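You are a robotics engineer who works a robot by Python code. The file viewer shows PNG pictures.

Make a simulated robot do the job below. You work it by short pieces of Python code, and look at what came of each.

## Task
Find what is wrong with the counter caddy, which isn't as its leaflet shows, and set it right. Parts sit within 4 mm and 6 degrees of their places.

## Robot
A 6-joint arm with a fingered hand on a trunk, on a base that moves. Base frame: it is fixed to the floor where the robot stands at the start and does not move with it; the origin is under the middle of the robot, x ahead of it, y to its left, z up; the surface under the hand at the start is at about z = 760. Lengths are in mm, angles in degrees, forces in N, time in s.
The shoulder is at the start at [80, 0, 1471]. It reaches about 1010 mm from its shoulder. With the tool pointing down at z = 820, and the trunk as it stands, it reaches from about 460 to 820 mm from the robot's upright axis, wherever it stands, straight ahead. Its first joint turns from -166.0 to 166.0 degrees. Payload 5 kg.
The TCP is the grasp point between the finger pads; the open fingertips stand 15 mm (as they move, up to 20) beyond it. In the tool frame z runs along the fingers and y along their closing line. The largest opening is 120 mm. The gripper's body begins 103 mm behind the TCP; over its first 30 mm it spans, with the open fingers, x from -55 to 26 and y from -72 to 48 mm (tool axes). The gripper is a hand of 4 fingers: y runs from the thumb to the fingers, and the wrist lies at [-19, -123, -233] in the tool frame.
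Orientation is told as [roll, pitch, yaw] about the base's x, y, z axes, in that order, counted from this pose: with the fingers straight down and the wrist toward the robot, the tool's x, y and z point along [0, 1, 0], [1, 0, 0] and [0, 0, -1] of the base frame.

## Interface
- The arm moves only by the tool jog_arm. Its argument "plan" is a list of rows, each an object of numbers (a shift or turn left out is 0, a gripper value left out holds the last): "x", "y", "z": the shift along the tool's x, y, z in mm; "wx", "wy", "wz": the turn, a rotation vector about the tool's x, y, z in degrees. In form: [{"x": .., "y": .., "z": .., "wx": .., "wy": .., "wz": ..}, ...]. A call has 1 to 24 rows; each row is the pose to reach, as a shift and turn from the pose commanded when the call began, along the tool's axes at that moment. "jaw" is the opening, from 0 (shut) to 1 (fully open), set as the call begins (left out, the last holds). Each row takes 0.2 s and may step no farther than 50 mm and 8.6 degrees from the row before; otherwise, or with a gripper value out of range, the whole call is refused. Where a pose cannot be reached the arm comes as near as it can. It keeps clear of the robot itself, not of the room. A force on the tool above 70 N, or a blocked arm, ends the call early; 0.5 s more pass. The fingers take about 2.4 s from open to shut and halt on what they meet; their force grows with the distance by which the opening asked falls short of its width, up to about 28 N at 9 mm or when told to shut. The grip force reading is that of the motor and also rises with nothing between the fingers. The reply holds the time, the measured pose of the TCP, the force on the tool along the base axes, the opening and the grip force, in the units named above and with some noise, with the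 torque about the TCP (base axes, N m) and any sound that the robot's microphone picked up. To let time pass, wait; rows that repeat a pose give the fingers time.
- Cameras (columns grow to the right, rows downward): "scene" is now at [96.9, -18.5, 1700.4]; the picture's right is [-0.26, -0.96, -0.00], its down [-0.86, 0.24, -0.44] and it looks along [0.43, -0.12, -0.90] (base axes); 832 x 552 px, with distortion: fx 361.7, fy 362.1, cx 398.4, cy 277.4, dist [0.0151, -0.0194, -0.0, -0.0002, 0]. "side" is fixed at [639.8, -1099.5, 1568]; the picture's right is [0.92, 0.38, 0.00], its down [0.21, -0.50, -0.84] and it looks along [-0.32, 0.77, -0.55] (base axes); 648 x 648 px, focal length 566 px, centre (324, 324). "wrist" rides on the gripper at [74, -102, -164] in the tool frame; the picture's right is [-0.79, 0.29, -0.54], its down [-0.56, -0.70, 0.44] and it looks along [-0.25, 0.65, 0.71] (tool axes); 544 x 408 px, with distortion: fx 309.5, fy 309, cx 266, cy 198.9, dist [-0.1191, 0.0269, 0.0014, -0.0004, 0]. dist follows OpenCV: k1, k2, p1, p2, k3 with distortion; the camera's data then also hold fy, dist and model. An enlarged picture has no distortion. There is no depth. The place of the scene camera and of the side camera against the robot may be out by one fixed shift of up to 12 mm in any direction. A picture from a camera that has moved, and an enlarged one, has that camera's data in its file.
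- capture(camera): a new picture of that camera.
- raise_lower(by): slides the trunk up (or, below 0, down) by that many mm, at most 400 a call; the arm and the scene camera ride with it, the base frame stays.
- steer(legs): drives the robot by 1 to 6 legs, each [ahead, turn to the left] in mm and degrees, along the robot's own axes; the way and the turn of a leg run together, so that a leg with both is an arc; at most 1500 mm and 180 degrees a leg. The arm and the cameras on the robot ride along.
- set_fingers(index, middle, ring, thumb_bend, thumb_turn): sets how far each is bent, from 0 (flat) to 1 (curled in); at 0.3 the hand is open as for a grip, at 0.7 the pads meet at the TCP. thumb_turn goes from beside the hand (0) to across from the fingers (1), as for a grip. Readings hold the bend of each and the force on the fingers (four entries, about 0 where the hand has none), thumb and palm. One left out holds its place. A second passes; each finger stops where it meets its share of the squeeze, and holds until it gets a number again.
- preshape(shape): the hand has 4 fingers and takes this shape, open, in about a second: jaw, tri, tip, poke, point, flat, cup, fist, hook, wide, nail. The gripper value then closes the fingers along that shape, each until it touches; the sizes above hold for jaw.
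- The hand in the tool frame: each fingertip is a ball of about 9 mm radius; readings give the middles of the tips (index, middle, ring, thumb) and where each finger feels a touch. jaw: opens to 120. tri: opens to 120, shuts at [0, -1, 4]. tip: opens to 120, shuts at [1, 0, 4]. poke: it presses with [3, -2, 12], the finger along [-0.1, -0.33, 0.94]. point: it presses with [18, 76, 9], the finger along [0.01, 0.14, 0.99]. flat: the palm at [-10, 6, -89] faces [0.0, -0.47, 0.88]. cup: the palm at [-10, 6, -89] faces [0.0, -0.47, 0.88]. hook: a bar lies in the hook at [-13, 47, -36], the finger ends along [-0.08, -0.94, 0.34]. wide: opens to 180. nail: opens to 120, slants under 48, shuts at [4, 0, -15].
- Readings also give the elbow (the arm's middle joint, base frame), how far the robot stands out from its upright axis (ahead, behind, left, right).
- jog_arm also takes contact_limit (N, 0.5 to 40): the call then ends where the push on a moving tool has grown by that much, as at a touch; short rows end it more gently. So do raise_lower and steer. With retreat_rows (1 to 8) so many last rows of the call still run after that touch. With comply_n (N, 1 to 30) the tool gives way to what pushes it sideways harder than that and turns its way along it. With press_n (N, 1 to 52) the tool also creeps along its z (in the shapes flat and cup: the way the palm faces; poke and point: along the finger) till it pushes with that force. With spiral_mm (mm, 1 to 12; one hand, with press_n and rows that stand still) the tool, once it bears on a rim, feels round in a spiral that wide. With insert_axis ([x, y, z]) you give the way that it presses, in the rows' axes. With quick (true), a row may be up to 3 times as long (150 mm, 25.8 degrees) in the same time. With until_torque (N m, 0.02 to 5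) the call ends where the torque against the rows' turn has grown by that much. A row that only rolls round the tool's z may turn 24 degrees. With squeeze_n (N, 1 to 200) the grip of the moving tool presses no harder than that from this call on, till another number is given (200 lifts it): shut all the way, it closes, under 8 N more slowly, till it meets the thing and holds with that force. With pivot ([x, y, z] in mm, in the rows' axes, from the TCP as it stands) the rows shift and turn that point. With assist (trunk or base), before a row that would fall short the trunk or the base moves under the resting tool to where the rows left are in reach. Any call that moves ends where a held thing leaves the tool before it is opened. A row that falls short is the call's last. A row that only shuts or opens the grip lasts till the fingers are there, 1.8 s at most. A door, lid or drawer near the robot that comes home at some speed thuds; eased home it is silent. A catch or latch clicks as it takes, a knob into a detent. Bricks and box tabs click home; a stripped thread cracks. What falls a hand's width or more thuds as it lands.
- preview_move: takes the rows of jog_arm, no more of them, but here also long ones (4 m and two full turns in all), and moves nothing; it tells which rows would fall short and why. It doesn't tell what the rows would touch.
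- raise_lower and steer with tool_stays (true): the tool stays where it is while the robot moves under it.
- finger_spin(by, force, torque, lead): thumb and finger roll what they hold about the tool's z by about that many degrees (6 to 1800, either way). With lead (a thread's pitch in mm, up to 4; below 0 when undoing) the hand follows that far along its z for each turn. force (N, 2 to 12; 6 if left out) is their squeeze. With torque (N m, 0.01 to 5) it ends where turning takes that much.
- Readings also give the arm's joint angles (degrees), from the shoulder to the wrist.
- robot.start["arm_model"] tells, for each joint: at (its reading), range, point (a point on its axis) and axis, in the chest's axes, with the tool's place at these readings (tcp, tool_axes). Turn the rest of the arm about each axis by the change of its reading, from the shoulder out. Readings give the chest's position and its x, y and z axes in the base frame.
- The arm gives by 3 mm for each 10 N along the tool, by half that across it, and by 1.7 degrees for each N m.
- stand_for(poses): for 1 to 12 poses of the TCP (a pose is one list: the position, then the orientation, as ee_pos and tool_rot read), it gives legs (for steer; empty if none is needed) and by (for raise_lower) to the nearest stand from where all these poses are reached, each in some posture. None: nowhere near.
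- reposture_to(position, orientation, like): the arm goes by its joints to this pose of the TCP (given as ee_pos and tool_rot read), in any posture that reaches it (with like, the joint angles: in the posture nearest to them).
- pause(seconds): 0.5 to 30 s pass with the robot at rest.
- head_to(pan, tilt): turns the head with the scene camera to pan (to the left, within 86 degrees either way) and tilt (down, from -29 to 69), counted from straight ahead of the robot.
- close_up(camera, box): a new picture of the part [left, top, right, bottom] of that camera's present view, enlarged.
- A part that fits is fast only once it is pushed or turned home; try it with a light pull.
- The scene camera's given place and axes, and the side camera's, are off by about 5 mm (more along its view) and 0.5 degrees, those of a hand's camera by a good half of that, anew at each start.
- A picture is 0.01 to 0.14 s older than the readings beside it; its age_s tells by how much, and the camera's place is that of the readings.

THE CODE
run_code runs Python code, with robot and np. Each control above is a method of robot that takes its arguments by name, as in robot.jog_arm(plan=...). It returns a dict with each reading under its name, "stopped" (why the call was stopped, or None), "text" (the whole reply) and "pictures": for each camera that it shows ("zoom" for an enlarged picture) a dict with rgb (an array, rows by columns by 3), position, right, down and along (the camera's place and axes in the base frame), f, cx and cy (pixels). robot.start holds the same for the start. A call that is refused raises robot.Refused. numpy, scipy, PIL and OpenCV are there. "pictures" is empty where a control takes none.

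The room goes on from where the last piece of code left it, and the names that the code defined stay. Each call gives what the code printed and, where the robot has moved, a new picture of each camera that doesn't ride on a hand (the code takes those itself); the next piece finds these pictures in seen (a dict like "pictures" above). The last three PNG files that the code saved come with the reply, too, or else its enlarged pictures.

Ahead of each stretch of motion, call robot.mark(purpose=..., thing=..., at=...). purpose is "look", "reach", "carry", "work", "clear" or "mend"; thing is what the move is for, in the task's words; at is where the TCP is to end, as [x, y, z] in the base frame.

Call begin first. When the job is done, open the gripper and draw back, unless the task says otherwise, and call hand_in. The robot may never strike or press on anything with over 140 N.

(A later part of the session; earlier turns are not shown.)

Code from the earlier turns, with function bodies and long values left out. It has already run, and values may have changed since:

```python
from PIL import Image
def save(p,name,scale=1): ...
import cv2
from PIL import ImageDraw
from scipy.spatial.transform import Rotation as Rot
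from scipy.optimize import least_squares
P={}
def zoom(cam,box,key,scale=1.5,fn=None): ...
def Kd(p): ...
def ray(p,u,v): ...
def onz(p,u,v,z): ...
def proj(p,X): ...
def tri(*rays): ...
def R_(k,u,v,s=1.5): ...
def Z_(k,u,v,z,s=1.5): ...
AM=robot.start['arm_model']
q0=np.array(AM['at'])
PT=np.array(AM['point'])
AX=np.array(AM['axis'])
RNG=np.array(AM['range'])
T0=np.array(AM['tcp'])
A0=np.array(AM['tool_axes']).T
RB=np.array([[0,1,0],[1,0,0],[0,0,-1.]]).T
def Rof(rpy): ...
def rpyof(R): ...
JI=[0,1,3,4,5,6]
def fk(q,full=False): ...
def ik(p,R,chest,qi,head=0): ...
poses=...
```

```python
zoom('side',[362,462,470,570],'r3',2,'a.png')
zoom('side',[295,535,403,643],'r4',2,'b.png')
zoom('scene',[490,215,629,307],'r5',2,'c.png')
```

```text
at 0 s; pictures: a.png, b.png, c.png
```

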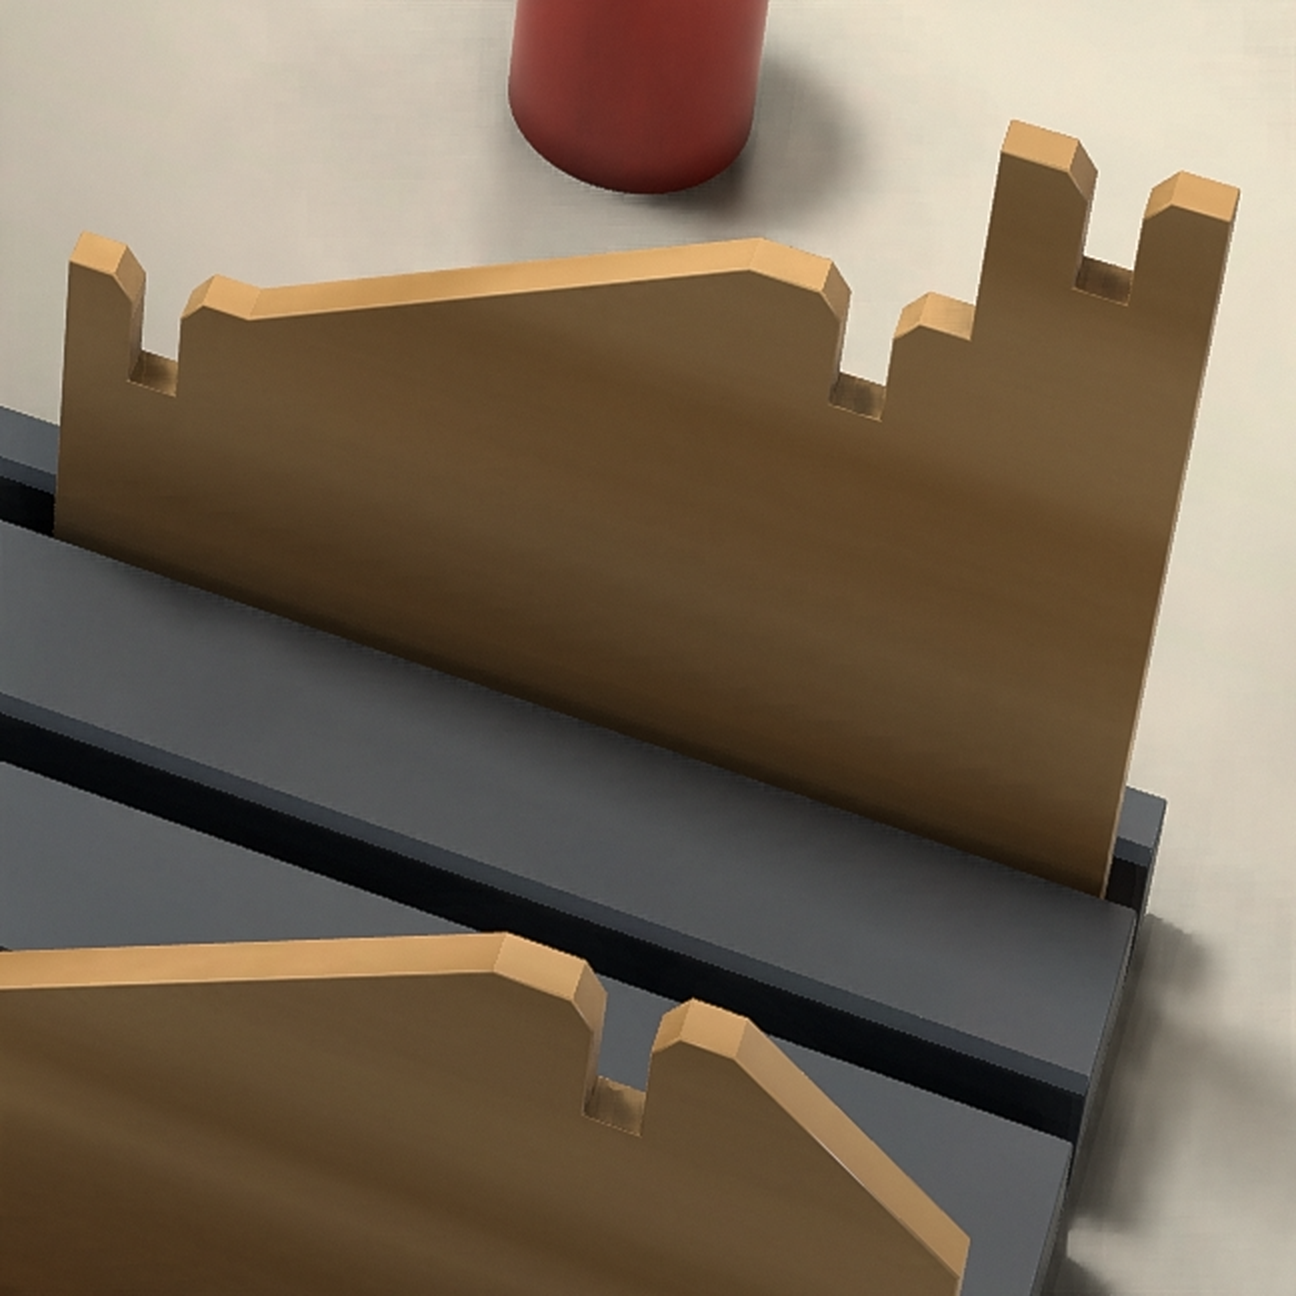

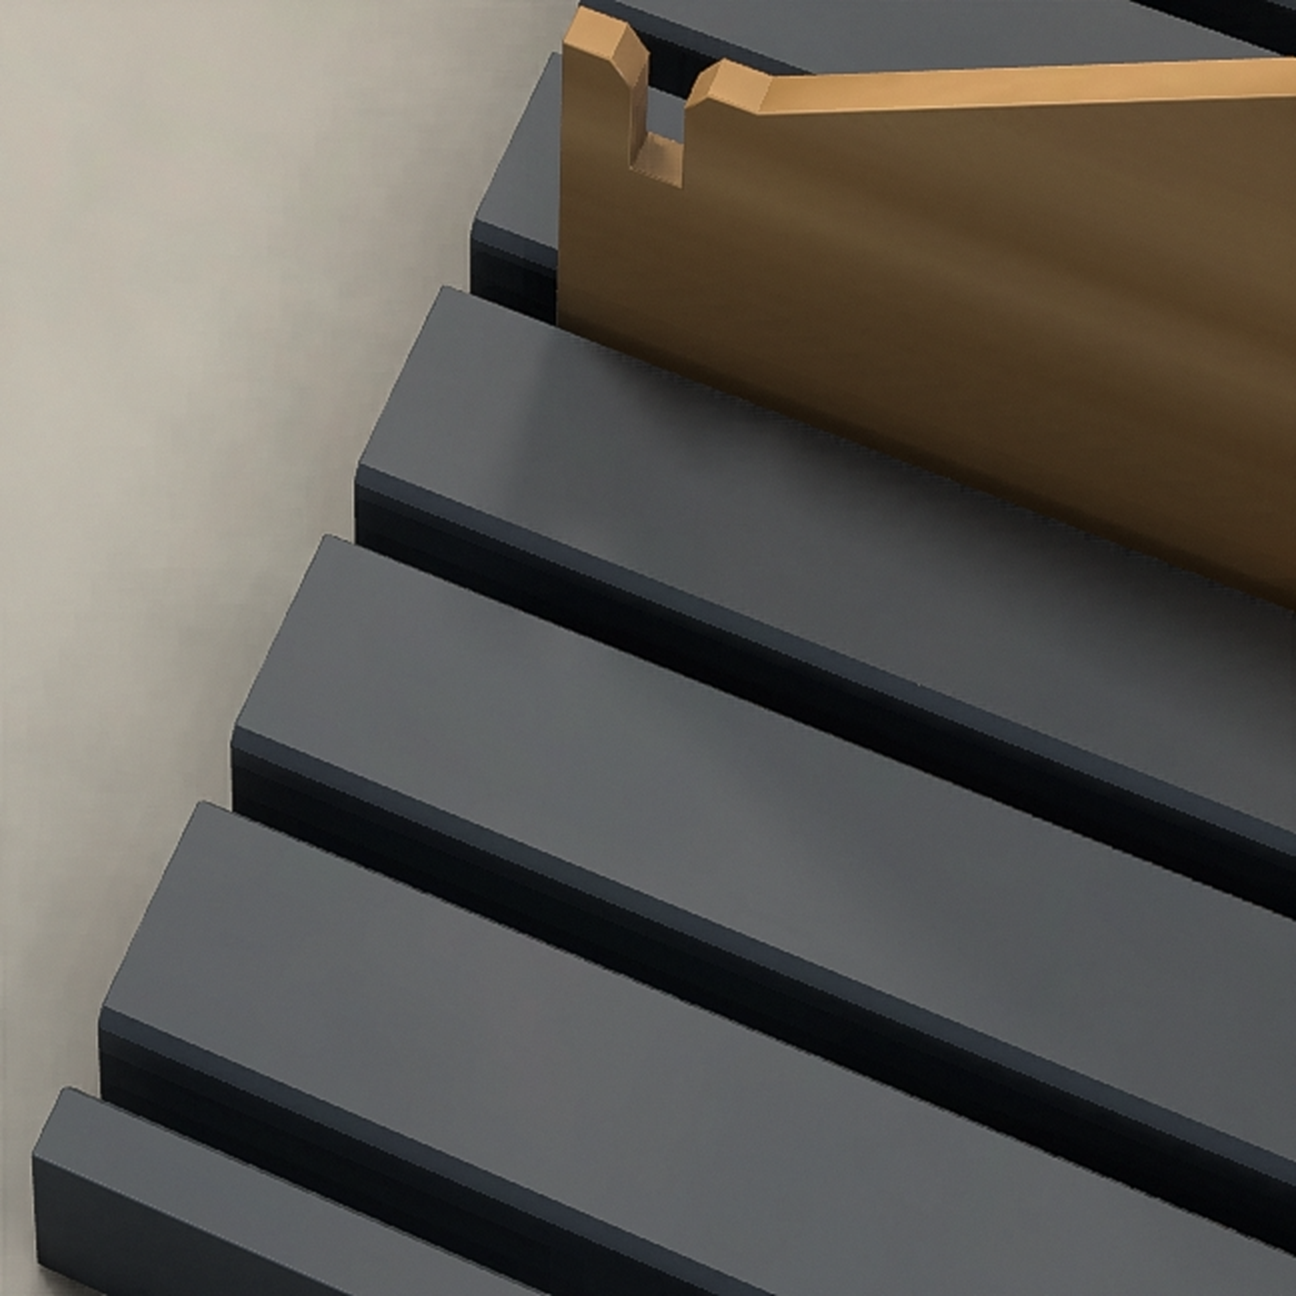

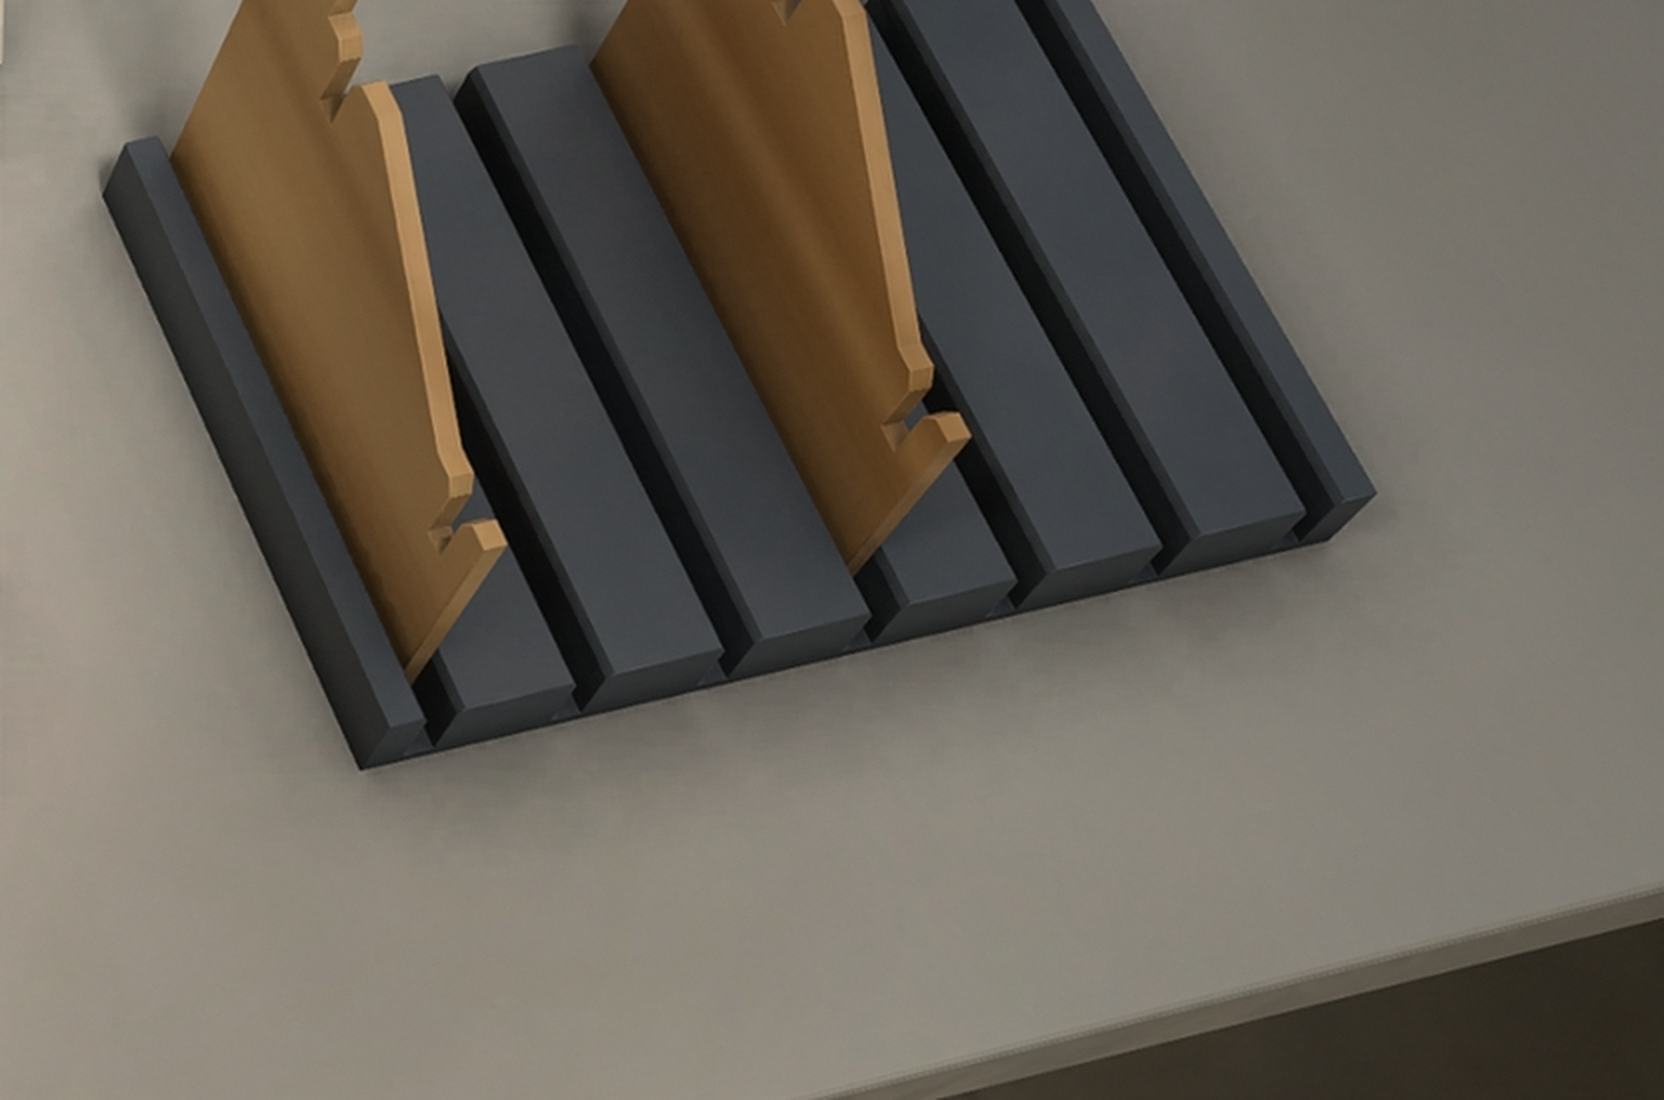

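```python
zoom('scene',[272,232,362,292],'c2',1.5,'a.png')
zoom('scene',[340,228,430,288],'c3',1.5,'b.png')
zoom('side',[388,322,496,430],'s3',2,'c.png')
P['w0']=robot.capture(camera='wrist')['pictures']['wrist']
print(P['c2']['rgb'].shape,P['c2']['f'])
```

```text
(550, 832, 3) 3323.4
at 0 s; pictures: a.png, b.png, c.png
```

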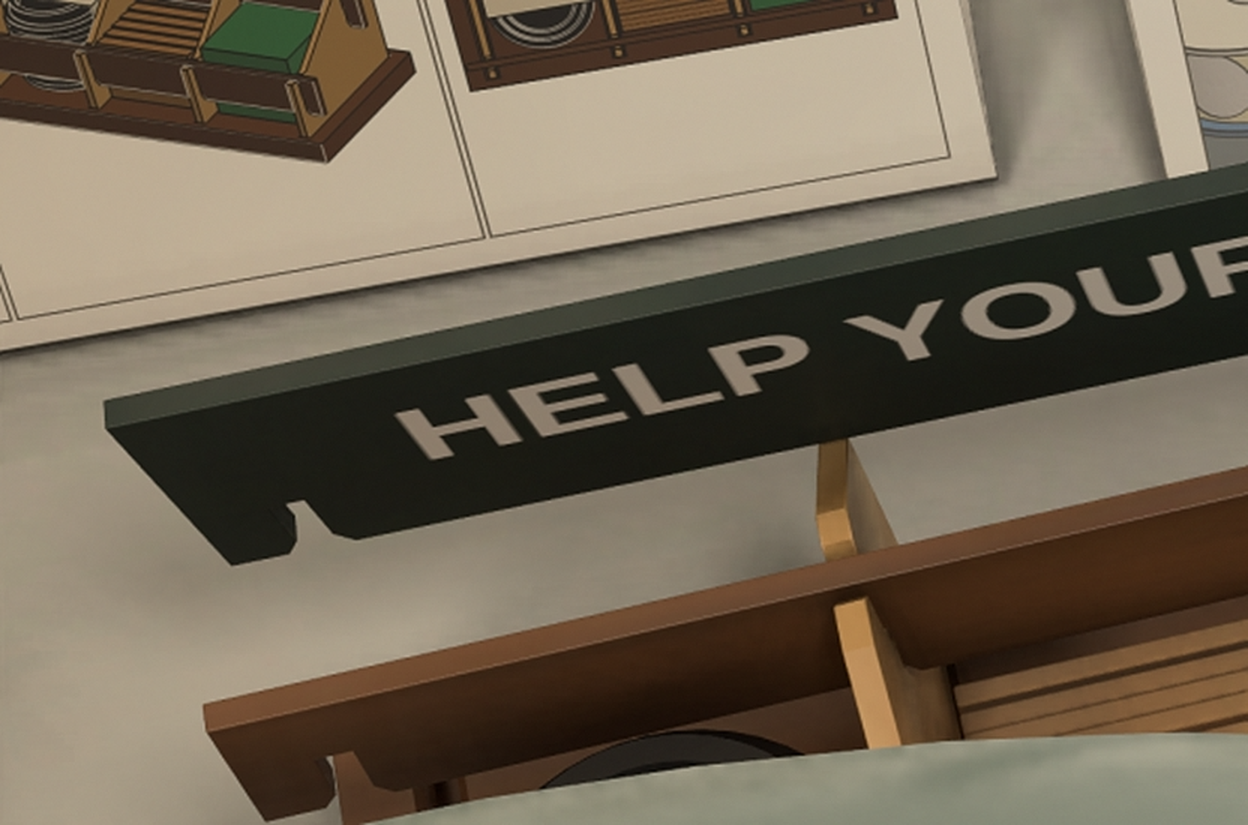

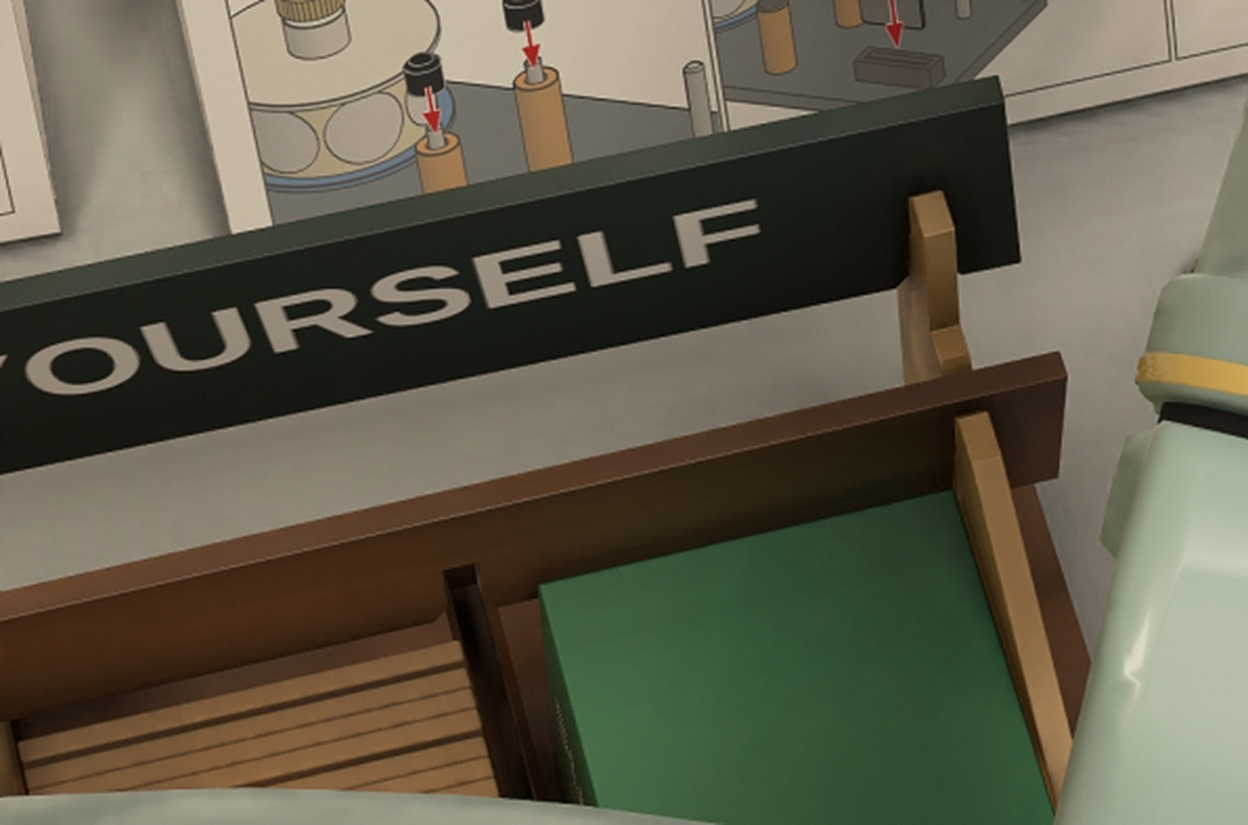

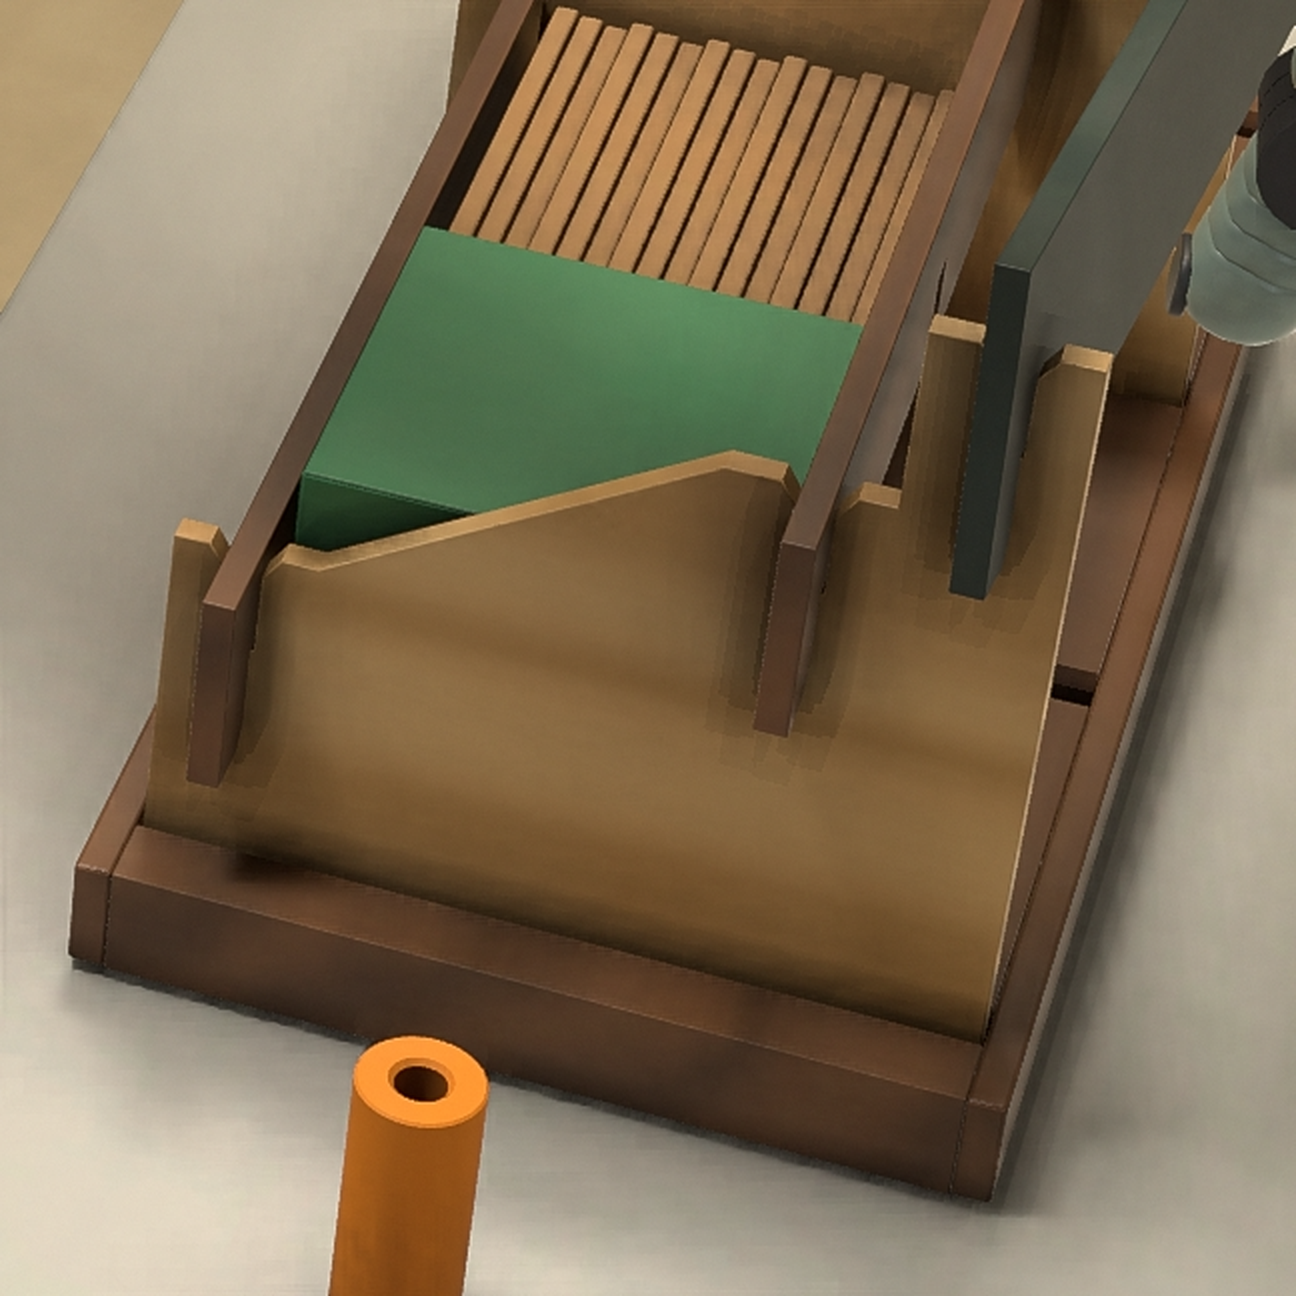

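```python
lib=r'''
CAM={}   # picture key -> camera name
OBS=[]   # (key, u, v, fn, sigma_px)
PAR={}   # name -> [value, prior mean, prior sigma]
def par(n,v,s=1e3): PAR[n]=[v,v,s]
def V():
    class O: pass
    o=O(); o.__dict__.update({k:v[0] for k,v in PAR.items()}); return o
def corr(key,m):
    p=P[key]; c=CAM[key]
    Rm=np.array([p['right'],p['down'],p['along']],float).T
    U,_,Vt=np.linalg.svd(Rm); Rm=U@Vt
    d=m.__dict__
    t=np.array([d[c+'_t%d'%i] for i in range(3)]); w=np.radians([d[c+'_w%d'%i] for i in range(3)])
    pos=np.array(p['position'],float)+Rm@t
    if c!='wrist': pos=pos+np.array([d['sh%d'%i] for i in range(3)])
    Rn=Rm@Rot.from_rotvec(w).as_matrix()
    q=dict(p); q['position']=pos; q['right'],q['down'],q['along']=Rn.T
    return q
def ob(key,s,uv,fn,sig=1.5): OBS.append((key,(uv[0]+.5)/s-.5,(uv[1]+.5)/s-.5,fn,sig/s))
def solve(verbose=True,fixed=()):
    names=[n for n in PAR if n not in fixed]
    keys=sorted(set(o[0] for o in OBS)); G={k:[o for o in OBS if o[0]==k] for k in keys}
    def res(x,det=False):
        for n,v in zip(names,x): PAR[n][0]=v
        m=V(); out=[];D=[]
        for k in keys:
            X=np.array([o[3](m) for o in G[k]]); uv=proj(corr(k,m),X)
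            e=uv-np.array([[o[1],o[2]] for o in G[k]])
            r=e/np.array([o[4] for o in G[k]])[:,None]
            out.append(r.ravel()); D.append((k,r))
        out.append(np.array([(PAR[n][0]-PAR[n][1])/PAR[n][2] for n in names]))
        for f in EXTRA: out.append(np.atleast_1d(f(m)))
        return D if det else np.concatenate(out)
    s=least_squares(res,[PAR[n][0] for n in names],loss='soft_l1',f_scale=2,x_scale='jac',max_nfev=40)
    D=res(s.x,True)
    sd=np.sqrt(np.diag(np.linalg.pinv(s.jac.T@s.jac)))
    if verbose:
        for k,r in D:
            n=np.linalg.norm(r,axis=1); print(k,len(n),'rms %.1f'%np.sqrt((n**2).mean()),[(i,r[i].round(1).tolist()) for i in np.where(n>3.5)[0]])
        print(', '.join('%s %.2f(%.1f)'%(n,PAR[n][0],e) for n,e in zip(names,sd)))
    return V()
EXTRA=[]
def fr(x,y,z,yaw,X):
    c,s=np.cos(np.radians(yaw)),np.sin(np.radians(yaw))
    return np.array([x+c*X[0]-s*X[1],y+s*X[0]+c*X[1],z+X[2]])
def RK(m,X,Y,Z): return fr(m.rx,m.ry,m.tz,m.ryaw,(X,Y,Z))
def CD(m,X,Y,Z): return fr(m.cx,m.cy,m.tz,m.cyaw,(X,Y,Z))
'''
exec(lib)
for c,ts,ws in [('side',4,.4),('scene',4,.4),('wrist',2,.25)]:
    for i in range(3): par(c+'_t%d'%i,0,ts*(1.5 if i==2 else 1)); par(c+'_w%d'%i,0,ws)
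for i in range(3): par('sh%d'%i,0,5)
for k in ['s1','s2','s3','r2','r3','r4','h1']: CAM[k]='side'
for k in ['r1','r5','c1','c2','c3']: CAM[k]='scene'
CAM['w0']='wrist'
par('tz',760,3)
for n,v in dict(rx=445,ry=-488,ryaw=-1,rL=168,rH=26,rp=38,re=12,rw=7,rc=2,rf=4, cx=503,cy=-18,cyaw=0,bL=335,bD=166,bH=22).items(): par(n,v)
E=lambda s: eval('lambda m:'+s)
def O(key,s,lst,sig=1.5):
    for uv,e in lst: ob(key,s,uv,E(e),sig)
O('r5',2,[((360,770),'RK(m,0,m.re,0)'),((389,728),'RK(m,0,m.re,m.rH)'),((126,144),'RK(m,m.rL,m.re,m.rH)'),((103,193),'RK(m,m.rL,m.re,0)'),
 ((1377,492),'RK(m,0,-6*m.rp-m.re,m.rH)'),((1328,541),'RK(m,0,-6*m.rp-m.re,0)'),((476,68),'RK(m,m.rL,-m.rp-m.rw/2-m.rc,m.rH)'),((436,75),'RK(m,m.rL,-m.rp+m.rw/2+m.rc,m.rH)'),((577,45),'RK(m,m.rL,-2*m.rp+m.rw/2+m.rc,m.rH)')],2)
for k,uv in enumerate([(466,712),(613,675),(761,640),(907,605),(1054,571),(1200,536),(1345,500)]): O('r5',2,[(uv,f'RK(m,0,-{k}*m.rp-m.rw/2-m.rc,m.rH)')],2)
for k,uv in enumerate([(421,720),(569,685),(717,649),(864,614),(1011,579),(1156,545),(1301,510)]): O('r5',2,[(uv,f'RK(m,0,-{k}*m.rp+m.rw/2+m.rc,m.rH)')],2)
for k,uv in enumerate([(433,746),(580,712),(727,677),(872,642),(1016,607),(1160,573),(1302,539)]): O('r5',2,[(uv,f'RK(m,0,-{k}*m.rp-m.rw/2,m.rf)')],3)
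for k,uv in enumerate([(404,753),(551,719),(698,684),(843,649),(988,614),(1132,580),(1275,546)]): O('r5',2,[(uv,f'RK(m,0,-{k}*m.rp+m.rw/2,m.rf)')],3)
O('r1',1.5,[((876,176),'RK(m,m.rL,-6*m.rp-m.re,m.rH)')])
for k,uv in [(3,(477,217)),(4,(360,462)),(5,(238,725)),(6,(104,1006))]: O('r4',2,[(uv,f'RK(m,0,-{k}*m.rp+m.rw/2+m.rc,m.rH)')],2)
for k,uv in [(2,(555,53)),(3,(444,286)),(4,(326,535)),(5,(203,801)),(6,(66,1087))]: O('r4',2,[(uv,f'RK(m,0,-{k}*m.rp-m.rw/2-m.rc,m.rH)')],2)
O('r4',2,[((32,1153),'RK(m,0,-6*m.rp-m.re,m.rH)'),((38,1262),'RK(m,0,-6*m.rp-m.re,0)')],2)
O('r3',2,[((1166,801),'RK(m,m.rL,m.re,m.rH)'),((1151,849),'RK(m,m.rL,m.rw/2+m.rc,m.rH)'),((1135,911),'RK(m,m.rL,-m.rw/2-m.rc,m.rH)'),((1088,1077),'RK(m,m.rL,-m.rp+m.rw/2+m.rc,m.rH)'),((1070,1143),'RK(m,m.rL,-m.rp-m.rw/2-m.rc,m.rH)')],2)
# walls: X from the wall's middle, Z from its foot
for n,v in dict(wL=150,th=6,h1=78,h2=113,h3=150,n1=-62,n2=32,n3=58,nw=7,nd=18,xs=-51,xe=15,xt=46,eX=84,eY=0,eT=0,dX=84,dY=0,dT=0,bf=8,sp=100,rl=335,rh=40,rz1=50,rz2=90,sh_=60,sz=128,sT=0,sYaw=0,hb=95).items(): par(n,v)
for n in ['eY','dY']: par(n,0,.5)
for n in ['eT','dT','sT']: par(n,0,1)
par('sYaw',0,.5)
def EW(m,X,Y,Z): return RK(m,m.eX+X,m.eY+Y+Z*np.radians(m.eT),m.rf+Z)
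def DW(m,X,Y,Z): return RK(m,m.dX+X,-3*m.rp+m.dY+Y+Z*np.radians(m.dT),m.rf+Z)
def CW(m,k,X,Y,Z): return CD(m,X,(1.5-k)*m.sp+Y,m.bf+Z)   # k=0 left ... 3 right
def SG(m,X,Y,Z): return CD(m,m.n3+X+(Y+1.5*m.sp)*np.radians(m.sYaw),Y,m.sz+Z+(Y+1.5*m.sp)*np.radians(m.sT))
O('r3',2,[((68,262),'EW(m,-m.wL/2,-m.th/2,m.h1)'),((83,231),'EW(m,-m.wL/2,m.th/2,m.h1)'),((128,380),'EW(m,m.n1-m.nw/2,-m.th/2,m.h1-m.nd)'),((175,396),'EW(m,m.n1+m.nw/2,-m.th/2,m.h1-m.nd)'),
 ((250,320),'EW(m,m.xs,-m.th/2,m.h1)'),((750,269),'EW(m,m.xe,-m.th/2,m.h2)'),((829,402),'EW(m,m.n2-m.nw/2,-m.th/2,m.h2-m.nd)'),((880,419),'EW(m,m.n2+m.nw/2,-m.th/2,m.h2-m.nd)'),((971,341),'EW(m,m.xt,-m.th/2,m.h2)'),
 ((1000,152),'EW(m,m.xt,-m.th/2,m.h3)'),((1012,120),'EW(m,m.xt,m.th/2,m.h3)'),((1074,287),'EW(m,m.n3-m.nw/2,-m.th/2,m.h3-m.nd)'),((1127,305),'EW(m,m.n3+m.nw/2,-m.th/2,m.h3-m.nd)'),((1230,222),'EW(m,m.wL/2,-m.th/2,m.h3)'),((1241,190),'EW(m,m.wL/2,m.th/2,m.h3)'),
 ((493,972),'DW(m,m.xe,-m.th/2,m.h2)'),((583,1112),'DW(m,m.n2-m.nw/2,-m.th/2,m.h2-m.nd)'),((639,1135),'DW(m,m.n2+m.nw/2,-m.th/2,m.h2-m.nd)'),((960,1280),'DW(m,m.wL/2,-m.th/2,m.hb)')],2)
O('r4',2,[((562,41),'DW(m,-m.wL/2,-m.th/2,m.h1)'),((581,5),'DW(m,-m.wL/2,m.th/2,m.h1)'),((629,167),'DW(m,m.n1-m.nw/2,-m.th/2,m.h1-m.nd)'),((681,187),'DW(m,m.n1+m.nw/2,-m.th/2,m.h1-m.nd)'),((758,114),'DW(m,m.xs,-m.th/2,m.h1)')],2)
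O('r5',2,[((508,545),'EW(m,-m.wL/2,-m.th/2,m.h1)'),((484,551),'EW(m,-m.wL/2,m.th/2,m.h1)'),((971,436),'DW(m,-m.wL/2,-m.th/2,m.h1)'),((948,441),'DW(m,-m.wL/2,m.th/2,m.h1)'),((379,117),'EW(m,m.xe,m.th/2,m.h2)'),((402,112),'EW(m,m.xe,-m.th/2,m.h2)')],2)
O('r1',1.5,[((332,91),'EW(m,m.wL/2,m.th/2,m.h3)'),((350,87),'EW(m,m.wL/2,-m.th/2,m.h3)'),((386,162),'EW(m,m.xt,-m.th/2,m.h3)'),((609,137),'DW(m,m.wL/2,m.th/2,m.hb)')],2)
O('s3',2,[((69,955),'CD(m,-m.bD/2,-m.bL/2,0)'),((990,1200),'CD(m,m.bD/2,-m.bL/2,0)'),((76,864),'CD(m,-m.bD/2,-m.bL/2,m.bH)'),((1005,1108),'CD(m,m.bD/2,-m.bL/2,m.bH)'),
 ((996,265),'SG(m,-m.th/2,-m.rl/2,m.sh_)'),((1029,271),'SG(m,m.th/2,-m.rl/2,m.sh_)'),((950,591),'SG(m,-m.th/2,-m.rl/2,0)'),((984,599),'SG(m,m.th/2,-m.rl/2,0)'),
 ((782,542),'CD(m,m.n2-m.th/2,-m.rl/2,m.rz2+m.rh)'),((815,548),'CD(m,m.n2+m.th/2,-m.rl/2,m.rz2+m.rh)'),((754,728),'CD(m,m.n2-m.th/2,-m.rl/2,m.rz2)'),((786,736),'CD(m,m.n2+m.th/2,-m.rl/2,m.rz2)'),
 ((203,602),'CD(m,m.n1-m.th/2,-m.rl/2,m.rz1+m.rh)'),((234,608),'CD(m,m.n1+m.th/2,-m.rl/2,m.rz1+m.rh)'),((187,779),'CD(m,m.n1-m.th/2,-m.rl/2,m.rz1)'),((218,786),'CD(m,m.n1+m.th/2,-m.rl/2,m.rz1)'),
 ((174,535),'CW(m,3,-m.wL/2,-m.th/2,m.h1)'),((1107,373),'CW(m,3,m.wL/2,-m.th/2,m.h3)'),((929,333),'CW(m,3,m.xt,-m.th/2,m.h3)'),((724,467),'CW(m,3,m.xe,-m.th/2,m.h2)'),((320,571),'CW(m,3,m.xs,-m.th/2,m.h1)'),((898,508),'CW(m,3,m.xt,-m.th/2,m.h2)')],2)
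O('s2',1.5,[((613,178),'CD(m,m.n2-m.th/2,m.rl/2,m.rz2+m.rh)'),((633,181),'CD(m,m.n2+m.th/2,m.rl/2,m.rz2+m.rh)'),((247,240),'CD(m,m.n1-m.th/2,m.rl/2,m.rz1+m.rh)'),((266,243),'CD(m,m.n1+m.th/2,m.rl/2,m.rz1+m.rh)'),
 ((104,444),'CW(m,1,-m.wL/2,-m.th/2,m.h1)'),((197,464),'CW(m,1,m.xs,-m.th/2,m.h1)'),((475,385),'CW(m,1,m.xe,-m.th/2,m.h2)')],2)
O('c2',1.5,[((106,429),'SG(m,-m.th/2,m.rl/2,m.sh_)'),((105,402),'SG(m,m.th/2,m.rl/2,m.sh_)'),((232,566),'SG(m,-m.th/2,m.rl/2,0)'),((205,732),'CD(m,m.n2-m.th/2,m.rl/2,m.rz2+m.rh)'),((204,705),'CD(m,m.n2+m.th/2,m.rl/2,m.rz2+m.rh)'),((266,821),'CD(m,m.n2-m.th/2,m.rl/2,m.rz2)'),
 ((843,651),'CW(m,1,m.xe,m.th/2,m.h2)'),((874,645),'CW(m,1,m.xe,-m.th/2,m.h2)')],2.5)
O('c3',1.5,[((1005,103),'SG(m,-m.th/2,-m.rl/2,m.sh_)'),((998,76),'SG(m,m.th/2,-m.rl/2,m.sh_)'),((1020,262),'SG(m,-m.th/2,-m.rl/2,0)'),((1067,378),'CD(m,m.n2-m.th/2,-m.rl/2,m.rz2+m.rh)'),((1059,352),'CD(m,m.n2+m.th/2,-m.rl/2,m.rz2+m.rh)'),((1059,477),'CD(m,m.n2-m.th/2,-m.rl/2,m.rz2)'),
 ((924,236),'CW(m,3,m.xt,m.th/2,m.h3)'),((955,230),'CW(m,3,m.xt,-m.th/2,m.h3)'),((970,462),'CW(m,3,m.xe,m.th/2,m.h2)'),((1000,456),'CW(m,3,m.xe,-m.th/2,m.h2)')],2.5)
O('w0',2,[((138,716),'CD(m,m.bD/2,-m.bL/2,m.bH)')],3)
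p0=np.array(robot.start['ee_pos']); Rs=Rof(robot.start['tool_rot'])
for uv,t in [((148,678),[0.3,-69,2]),((698,868),[-36.4,69.3,.5])]:
    X=p0+Rs@np.array(t); ob('h1',1.5,uv,(lambda X:lambda m:X)(X),6)
m=solve()
```

```text
c2 8 rms 4.2 [(np.int64(2), [-7.7, 8.4])]
c3 10 rms 6.1 [(np.int64(0), [10.0, -8.4]), (np.int64(1), [9.5, -7.8]), (np.int64(3), [-3.5, 0.7]), (np.int64(4), [-3.5, 1.0])]
h1 2 rms 0.5 []
r1 5 rms 1.5 []
r3 24 rms 0.7 []
r4 16 rms 1.0 []
r5 43 rms 18.3 [(np.int64(6), [-67.8, 13.4]), (np.int64(7), [-67.7, 14.3]), (np.int64(8), [-68.2, 13.9])]
s2 7 rms 1.1 []
s3 22 rms 1.7 []
w0 1 rms 0.3 []
side_t0 -2.64(3.6), side_w0 0.08(0.1), side_t1 1.67(3.0), side_w1 0.03(0.2), side_t2 2.25(4.8), side_w2 0.34(0.1), scene_t0 2.42(3.6), scene_w0 -0.71(0.1), scene_t1 -3.93(3.5), scene_w1 -0.67(0.1), scene_t2 -2.69(4.3), scene_w2 -0.09(0.2), wrist_t0 -0.75(1.9), wrist_w0 -0.02(0.2), wrist_t1 -0.05(1.8), wrist_w1 -0.09(0.2), wrist_t2 -1.10(2.6), wrist_w2 0.04(0.2), sh0 -0.56(3.2), sh1 -7.88(4.0), sh2 1.11(3.5), tz 759.35(2.0), rx 441.52(1.6), ry -487.58(2.8), ryaw -1.04(0.2), rL 169.42(0.8), rH 23.30(0.4), rp 37.87(0.2), re 13.89(0.2), rw 7.45(0.4), rc 1.62(0.2), rf 4.76(0.5), cx 501.25(1.6), cy -16.47(2.7), cyaw -0.70(0.2), bL 343.68(2.2), bD 164.90(0.9), bH 21.39(0.5), wL 149.85(0.7), th 5.59(0.1), h1 74.03(0.5), h2 114.32(0.7), h3 149.33(0.8), n1 -62.15(0.3), n2 33.11(0.2), n3 61.04(0.3), nw 6.87(0.2), nd 20.03(0.2), xs -48.84(0.3), xe 17.26(0.2), xt 46.34(0.3), eX 90.00(0.5), eY 0.29(0.3), eT -0.50(0.2), dX 89.89(0.4), dY 0.21(0.4), dT -0.59(0.3), bf 10.80(0.6), sp 99.83(0.5), rl 336.68(1.7), rh 39.53(0.3), rz1 44.07(0.7), rz2 85.30(0.7), sh_ 64.37(0.6), sz 121.65(0.8), sT -3.14(0.3), sYaw 2.36(0.2), hb 88.50(0.7)
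at 0 s; pictures: none, as the robot has not moved
```

```python
def setob(key,idx,e):
    ii=[i for i,o in enumerate(OBS) if o[0]==key][idx]; o=OBS[ii]; OBS[ii]=(o[0],o[1],o[2],E(e),o[4])
setob('r5',6,'RK(m,m.rL,-2*m.rp-m.rw/2-m.rc,m.rH)');setob('r5',7,'RK(m,m.rL,-2*m.rp+m.rw/2+m.rc,m.rH)');setob('r5',8,'RK(m,m.rL,-3*m.rp+m.rw/2+m.rc,m.rH)')
for n in ['sT','sYaw','sLean','sX','sY']: par(n,0,5)
def SG(m,X,Y,Z):
    v=Rot.from_euler('yxz',[m.sLean,m.sT,m.sYaw],degrees=True).apply([X,Y+1.5*m.sp,Z])
    return CD(m,m.n3+m.sX+v[0],-1.5*m.sp+m.sY+v[1],m.sz+v[2])
m=solve()
for n,a in dict(tl=(0,m.rl/2,m.sh_),tr=(0,-m.rl/2,m.sh_),tc=(0,0,m.sh_),bl=(0,m.rl/2,0),br=(0,-m.rl/2,0)).items(): print(n,SG(m,*a))
def C_(k,u,v,s=1.5): return ray(corr(k,m),(u+.5)/s-.5,(v+.5)/s-.5)
def toCD(X): return fr(0,0,0,-m.cyaw,np.array(X)-[m.cx,m.cy,m.tz])
def hit(r,p,n): o,d=r; return o+d*((np.array(p)-o)@n)/(d@n)
def hitz(r,z): return hit(r,[0,0,z],np.array([0,0,1.]))
```

```text
c2 8 rms 1.7 []
c3 10 rms 1.4 []
h1 2 rms 0.6 []
r1 5 rms 1.0 []
r3 24 rms 0.6 []
r4 16 rms 0.8 []
r5 43 rms 0.8 []
s2 7 rms 0.9 []
s3 22 rms 1.2 []
w0 1 rms 0.2 []
side_t0 -2.14(3.5), side_w0 0.01(0.1), side_t1 1.04(2.9), side_w1 0.05(0.2), side_t2 -0.60(4.7), side_w2 0.22(0.1), scene_t0 1.31(3.4), scene_w0 -0.26(0.1), scene_t1 -0.50(3.1), scene_w1 -0.45(0.1), scene_t2 0.78(4.1), scene_w2 -0.04(0.2), wrist_t0 -0.40(1.9), wrist_w0 -0.02(0.2), wrist_t1 0.05(1.8), wrist_w1 -0.05(0.2), wrist_t2 -0.68(2.5), wrist_w2 0.02(0.2), sh0 -2.19(3.1), sh1 -5.12(3.6), sh2 -1.27(3.4), tz 759.88(2.0), rx 442.69(1.6), ry -487.42(2.7), ryaw -1.01(0.2), rL 169.06(0.8), rH 22.88(0.4), rp 37.91(0.2), re 13.79(0.2), rw 7.46(0.4), rc 1.65(0.2), rf 4.69(0.5), cx 501.71(1.5), cy -18.16(2.6), cyaw -0.66(0.2), bL 342.27(2.1), bD 164.58(0.8), bH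 21.26(0.5), wL 149.55(0.7), th 5.60(0.1), h1 73.51(0.5), h2 113.99(0.7), h3 148.99(0.8), n1 -61.97(0.3), n2 33.03(0.2), n3 60.93(0.3), nw 6.86(0.2), nd 19.98(0.2), xs -48.79(0.3), xe 17.16(0.2), xt 46.13(0.3), eX 89.58(0.4), eY 0.07(0.3), eT -0.50(0.2), dX 89.53(0.4), dY 0.19(0.4), dT -0.58(0.3), bf 10.79(0.6), sp 99.13(0.5), rl 336.17(1.6), rh 39.32(0.3), rz1 44.16(0.6), rz2 85.47(0.7), sh_ 61.27(0.5), sz 120.74(0.8), sT -5.26(0.2), sYaw -4.15(0.1), hb 88.50(0.7), sLean -2.41(0.3), sX 1.37(0.3), sY 0.27(0.3)
tl [586.6 152.9 912.6]
tr [ 558.6 -180.7  943.4]
tc [572.6 -13.9 928. ]
bl [588.7 147.1 851.6]
br [ 560.7 -186.5  882.4]
at 0 s; pictures: none, as the robot has not moved
```

```python
def wallprof(m,end=True):
    w=m.wL/2;a=m.nw/2
    p=[(-w,0),(-w,m.h1),(m.n1-a,m.h1),(m.n1-a,m.h1-m.nd),(m.n1+a,m.h1-m.nd),(m.n1+a,m.h1),(m.xs,m.h1),(m.xe,m.h2),(m.n2-a,m.h2),(m.n2-a,m.h2-m.nd),(m.n2+a,m.h2-m.nd),(m.n2+a,m.h2),(m.xt,m.h2)]
    if end: p+=[(m.xt,m.h3),(m.n3-a,m.h3),(m.n3-a,m.h3-m.nd),(m.n3+a,m.h3-m.nd),(m.n3+a,m.h3),(w,m.h3)]
    else: p+=[(w,m.hb)]
    return p+[(w,0),(-w,0)]
def boxl(f,xs,ys,zs):
    L=[]
    for z in zs: L.append([f(xs[0],ys[0],z),f(xs[1],ys[0],z),f(xs[1],ys[1],z),f(xs[0],ys[1],z),f(xs[0],ys[0],z)])
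    for x in xs:
        for y in ys: L.append([f(x,y,zs[0]),f(x,y,zs[1])])
    return L
def overlay(key,lines,fn,s=1.5,crop=None,col=(0,255,255)):
    q=corr(key,m); im=Image.fromarray(np.asarray(q['rgb']).astype(np.uint8)); im=im.resize((int(im.width*s),int(im.height*s)),Image.LANCZOS)
    d=ImageDraw.Draw(im)
    for L in lines:
        L=np.array(L,float)
        for a,b in zip(L[:-1],L[1:]):
            pts=a+(b-a)*np.linspace(0,1,12)[:,None]
            c=(pts-q['position']); dep=c@q['along']
            ok=(dep>20)&(np.hypot(c@q['right'],c@q['down'])<1.45*dep)
            if ok.sum()<2: continue
            uv=(proj(q,pts[ok])+.5)*s-.5
            d.line([tuple(x) for x in uv],fill=col,width=1)
    if crop: im=im.crop(crop)
    im.save(fn)
def L_sign(): return boxl(lambda *a:SG(m,*a),(-m.th/2,m.th/2),(-m.rl/2,m.rl/2),(0,m.sh_))
def L_rail(i):
    x,z=[(m.n1,m.rz1),(m.n2,m.rz2)][i]
    return boxl(lambda *a:CD(m,*a),(x-m.th/2,x+m.th/2),(-m.rl/2,m.rl/2),(z,z+m.rh))
def L_base(): return boxl(lambda *a:CD(m,*a),(-m.bD/2,m.bD/2),(-m.bL/2,m.bL/2),(0,m.bH))
def L_wall(k,sides=(-1,1)): return [[CW(m,k,x,s*m.th/2,z) for x,z in wallprof(m,k in(0,3))] for s in sides]
def L_groove(k): return [[CD(m,x,(1.5-k)*m.sp+y,m.bH) for x,y in [(-75.5,-5.5),(75.5,-5.5),(75.5,5.5),(-75.5,5.5),(-75.5,-5.5)]]]
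LL=L_sign()+L_rail(0)+L_rail(1)+L_base()+L_wall(1)+L_wall(3)+L_groove(0)+L_groove(2)
overlay('s2',LL,'a.png',2); overlay('c1',LL,'b.png',1.5)
```

```text
at 0 s; pictures: a.png, b.png
```

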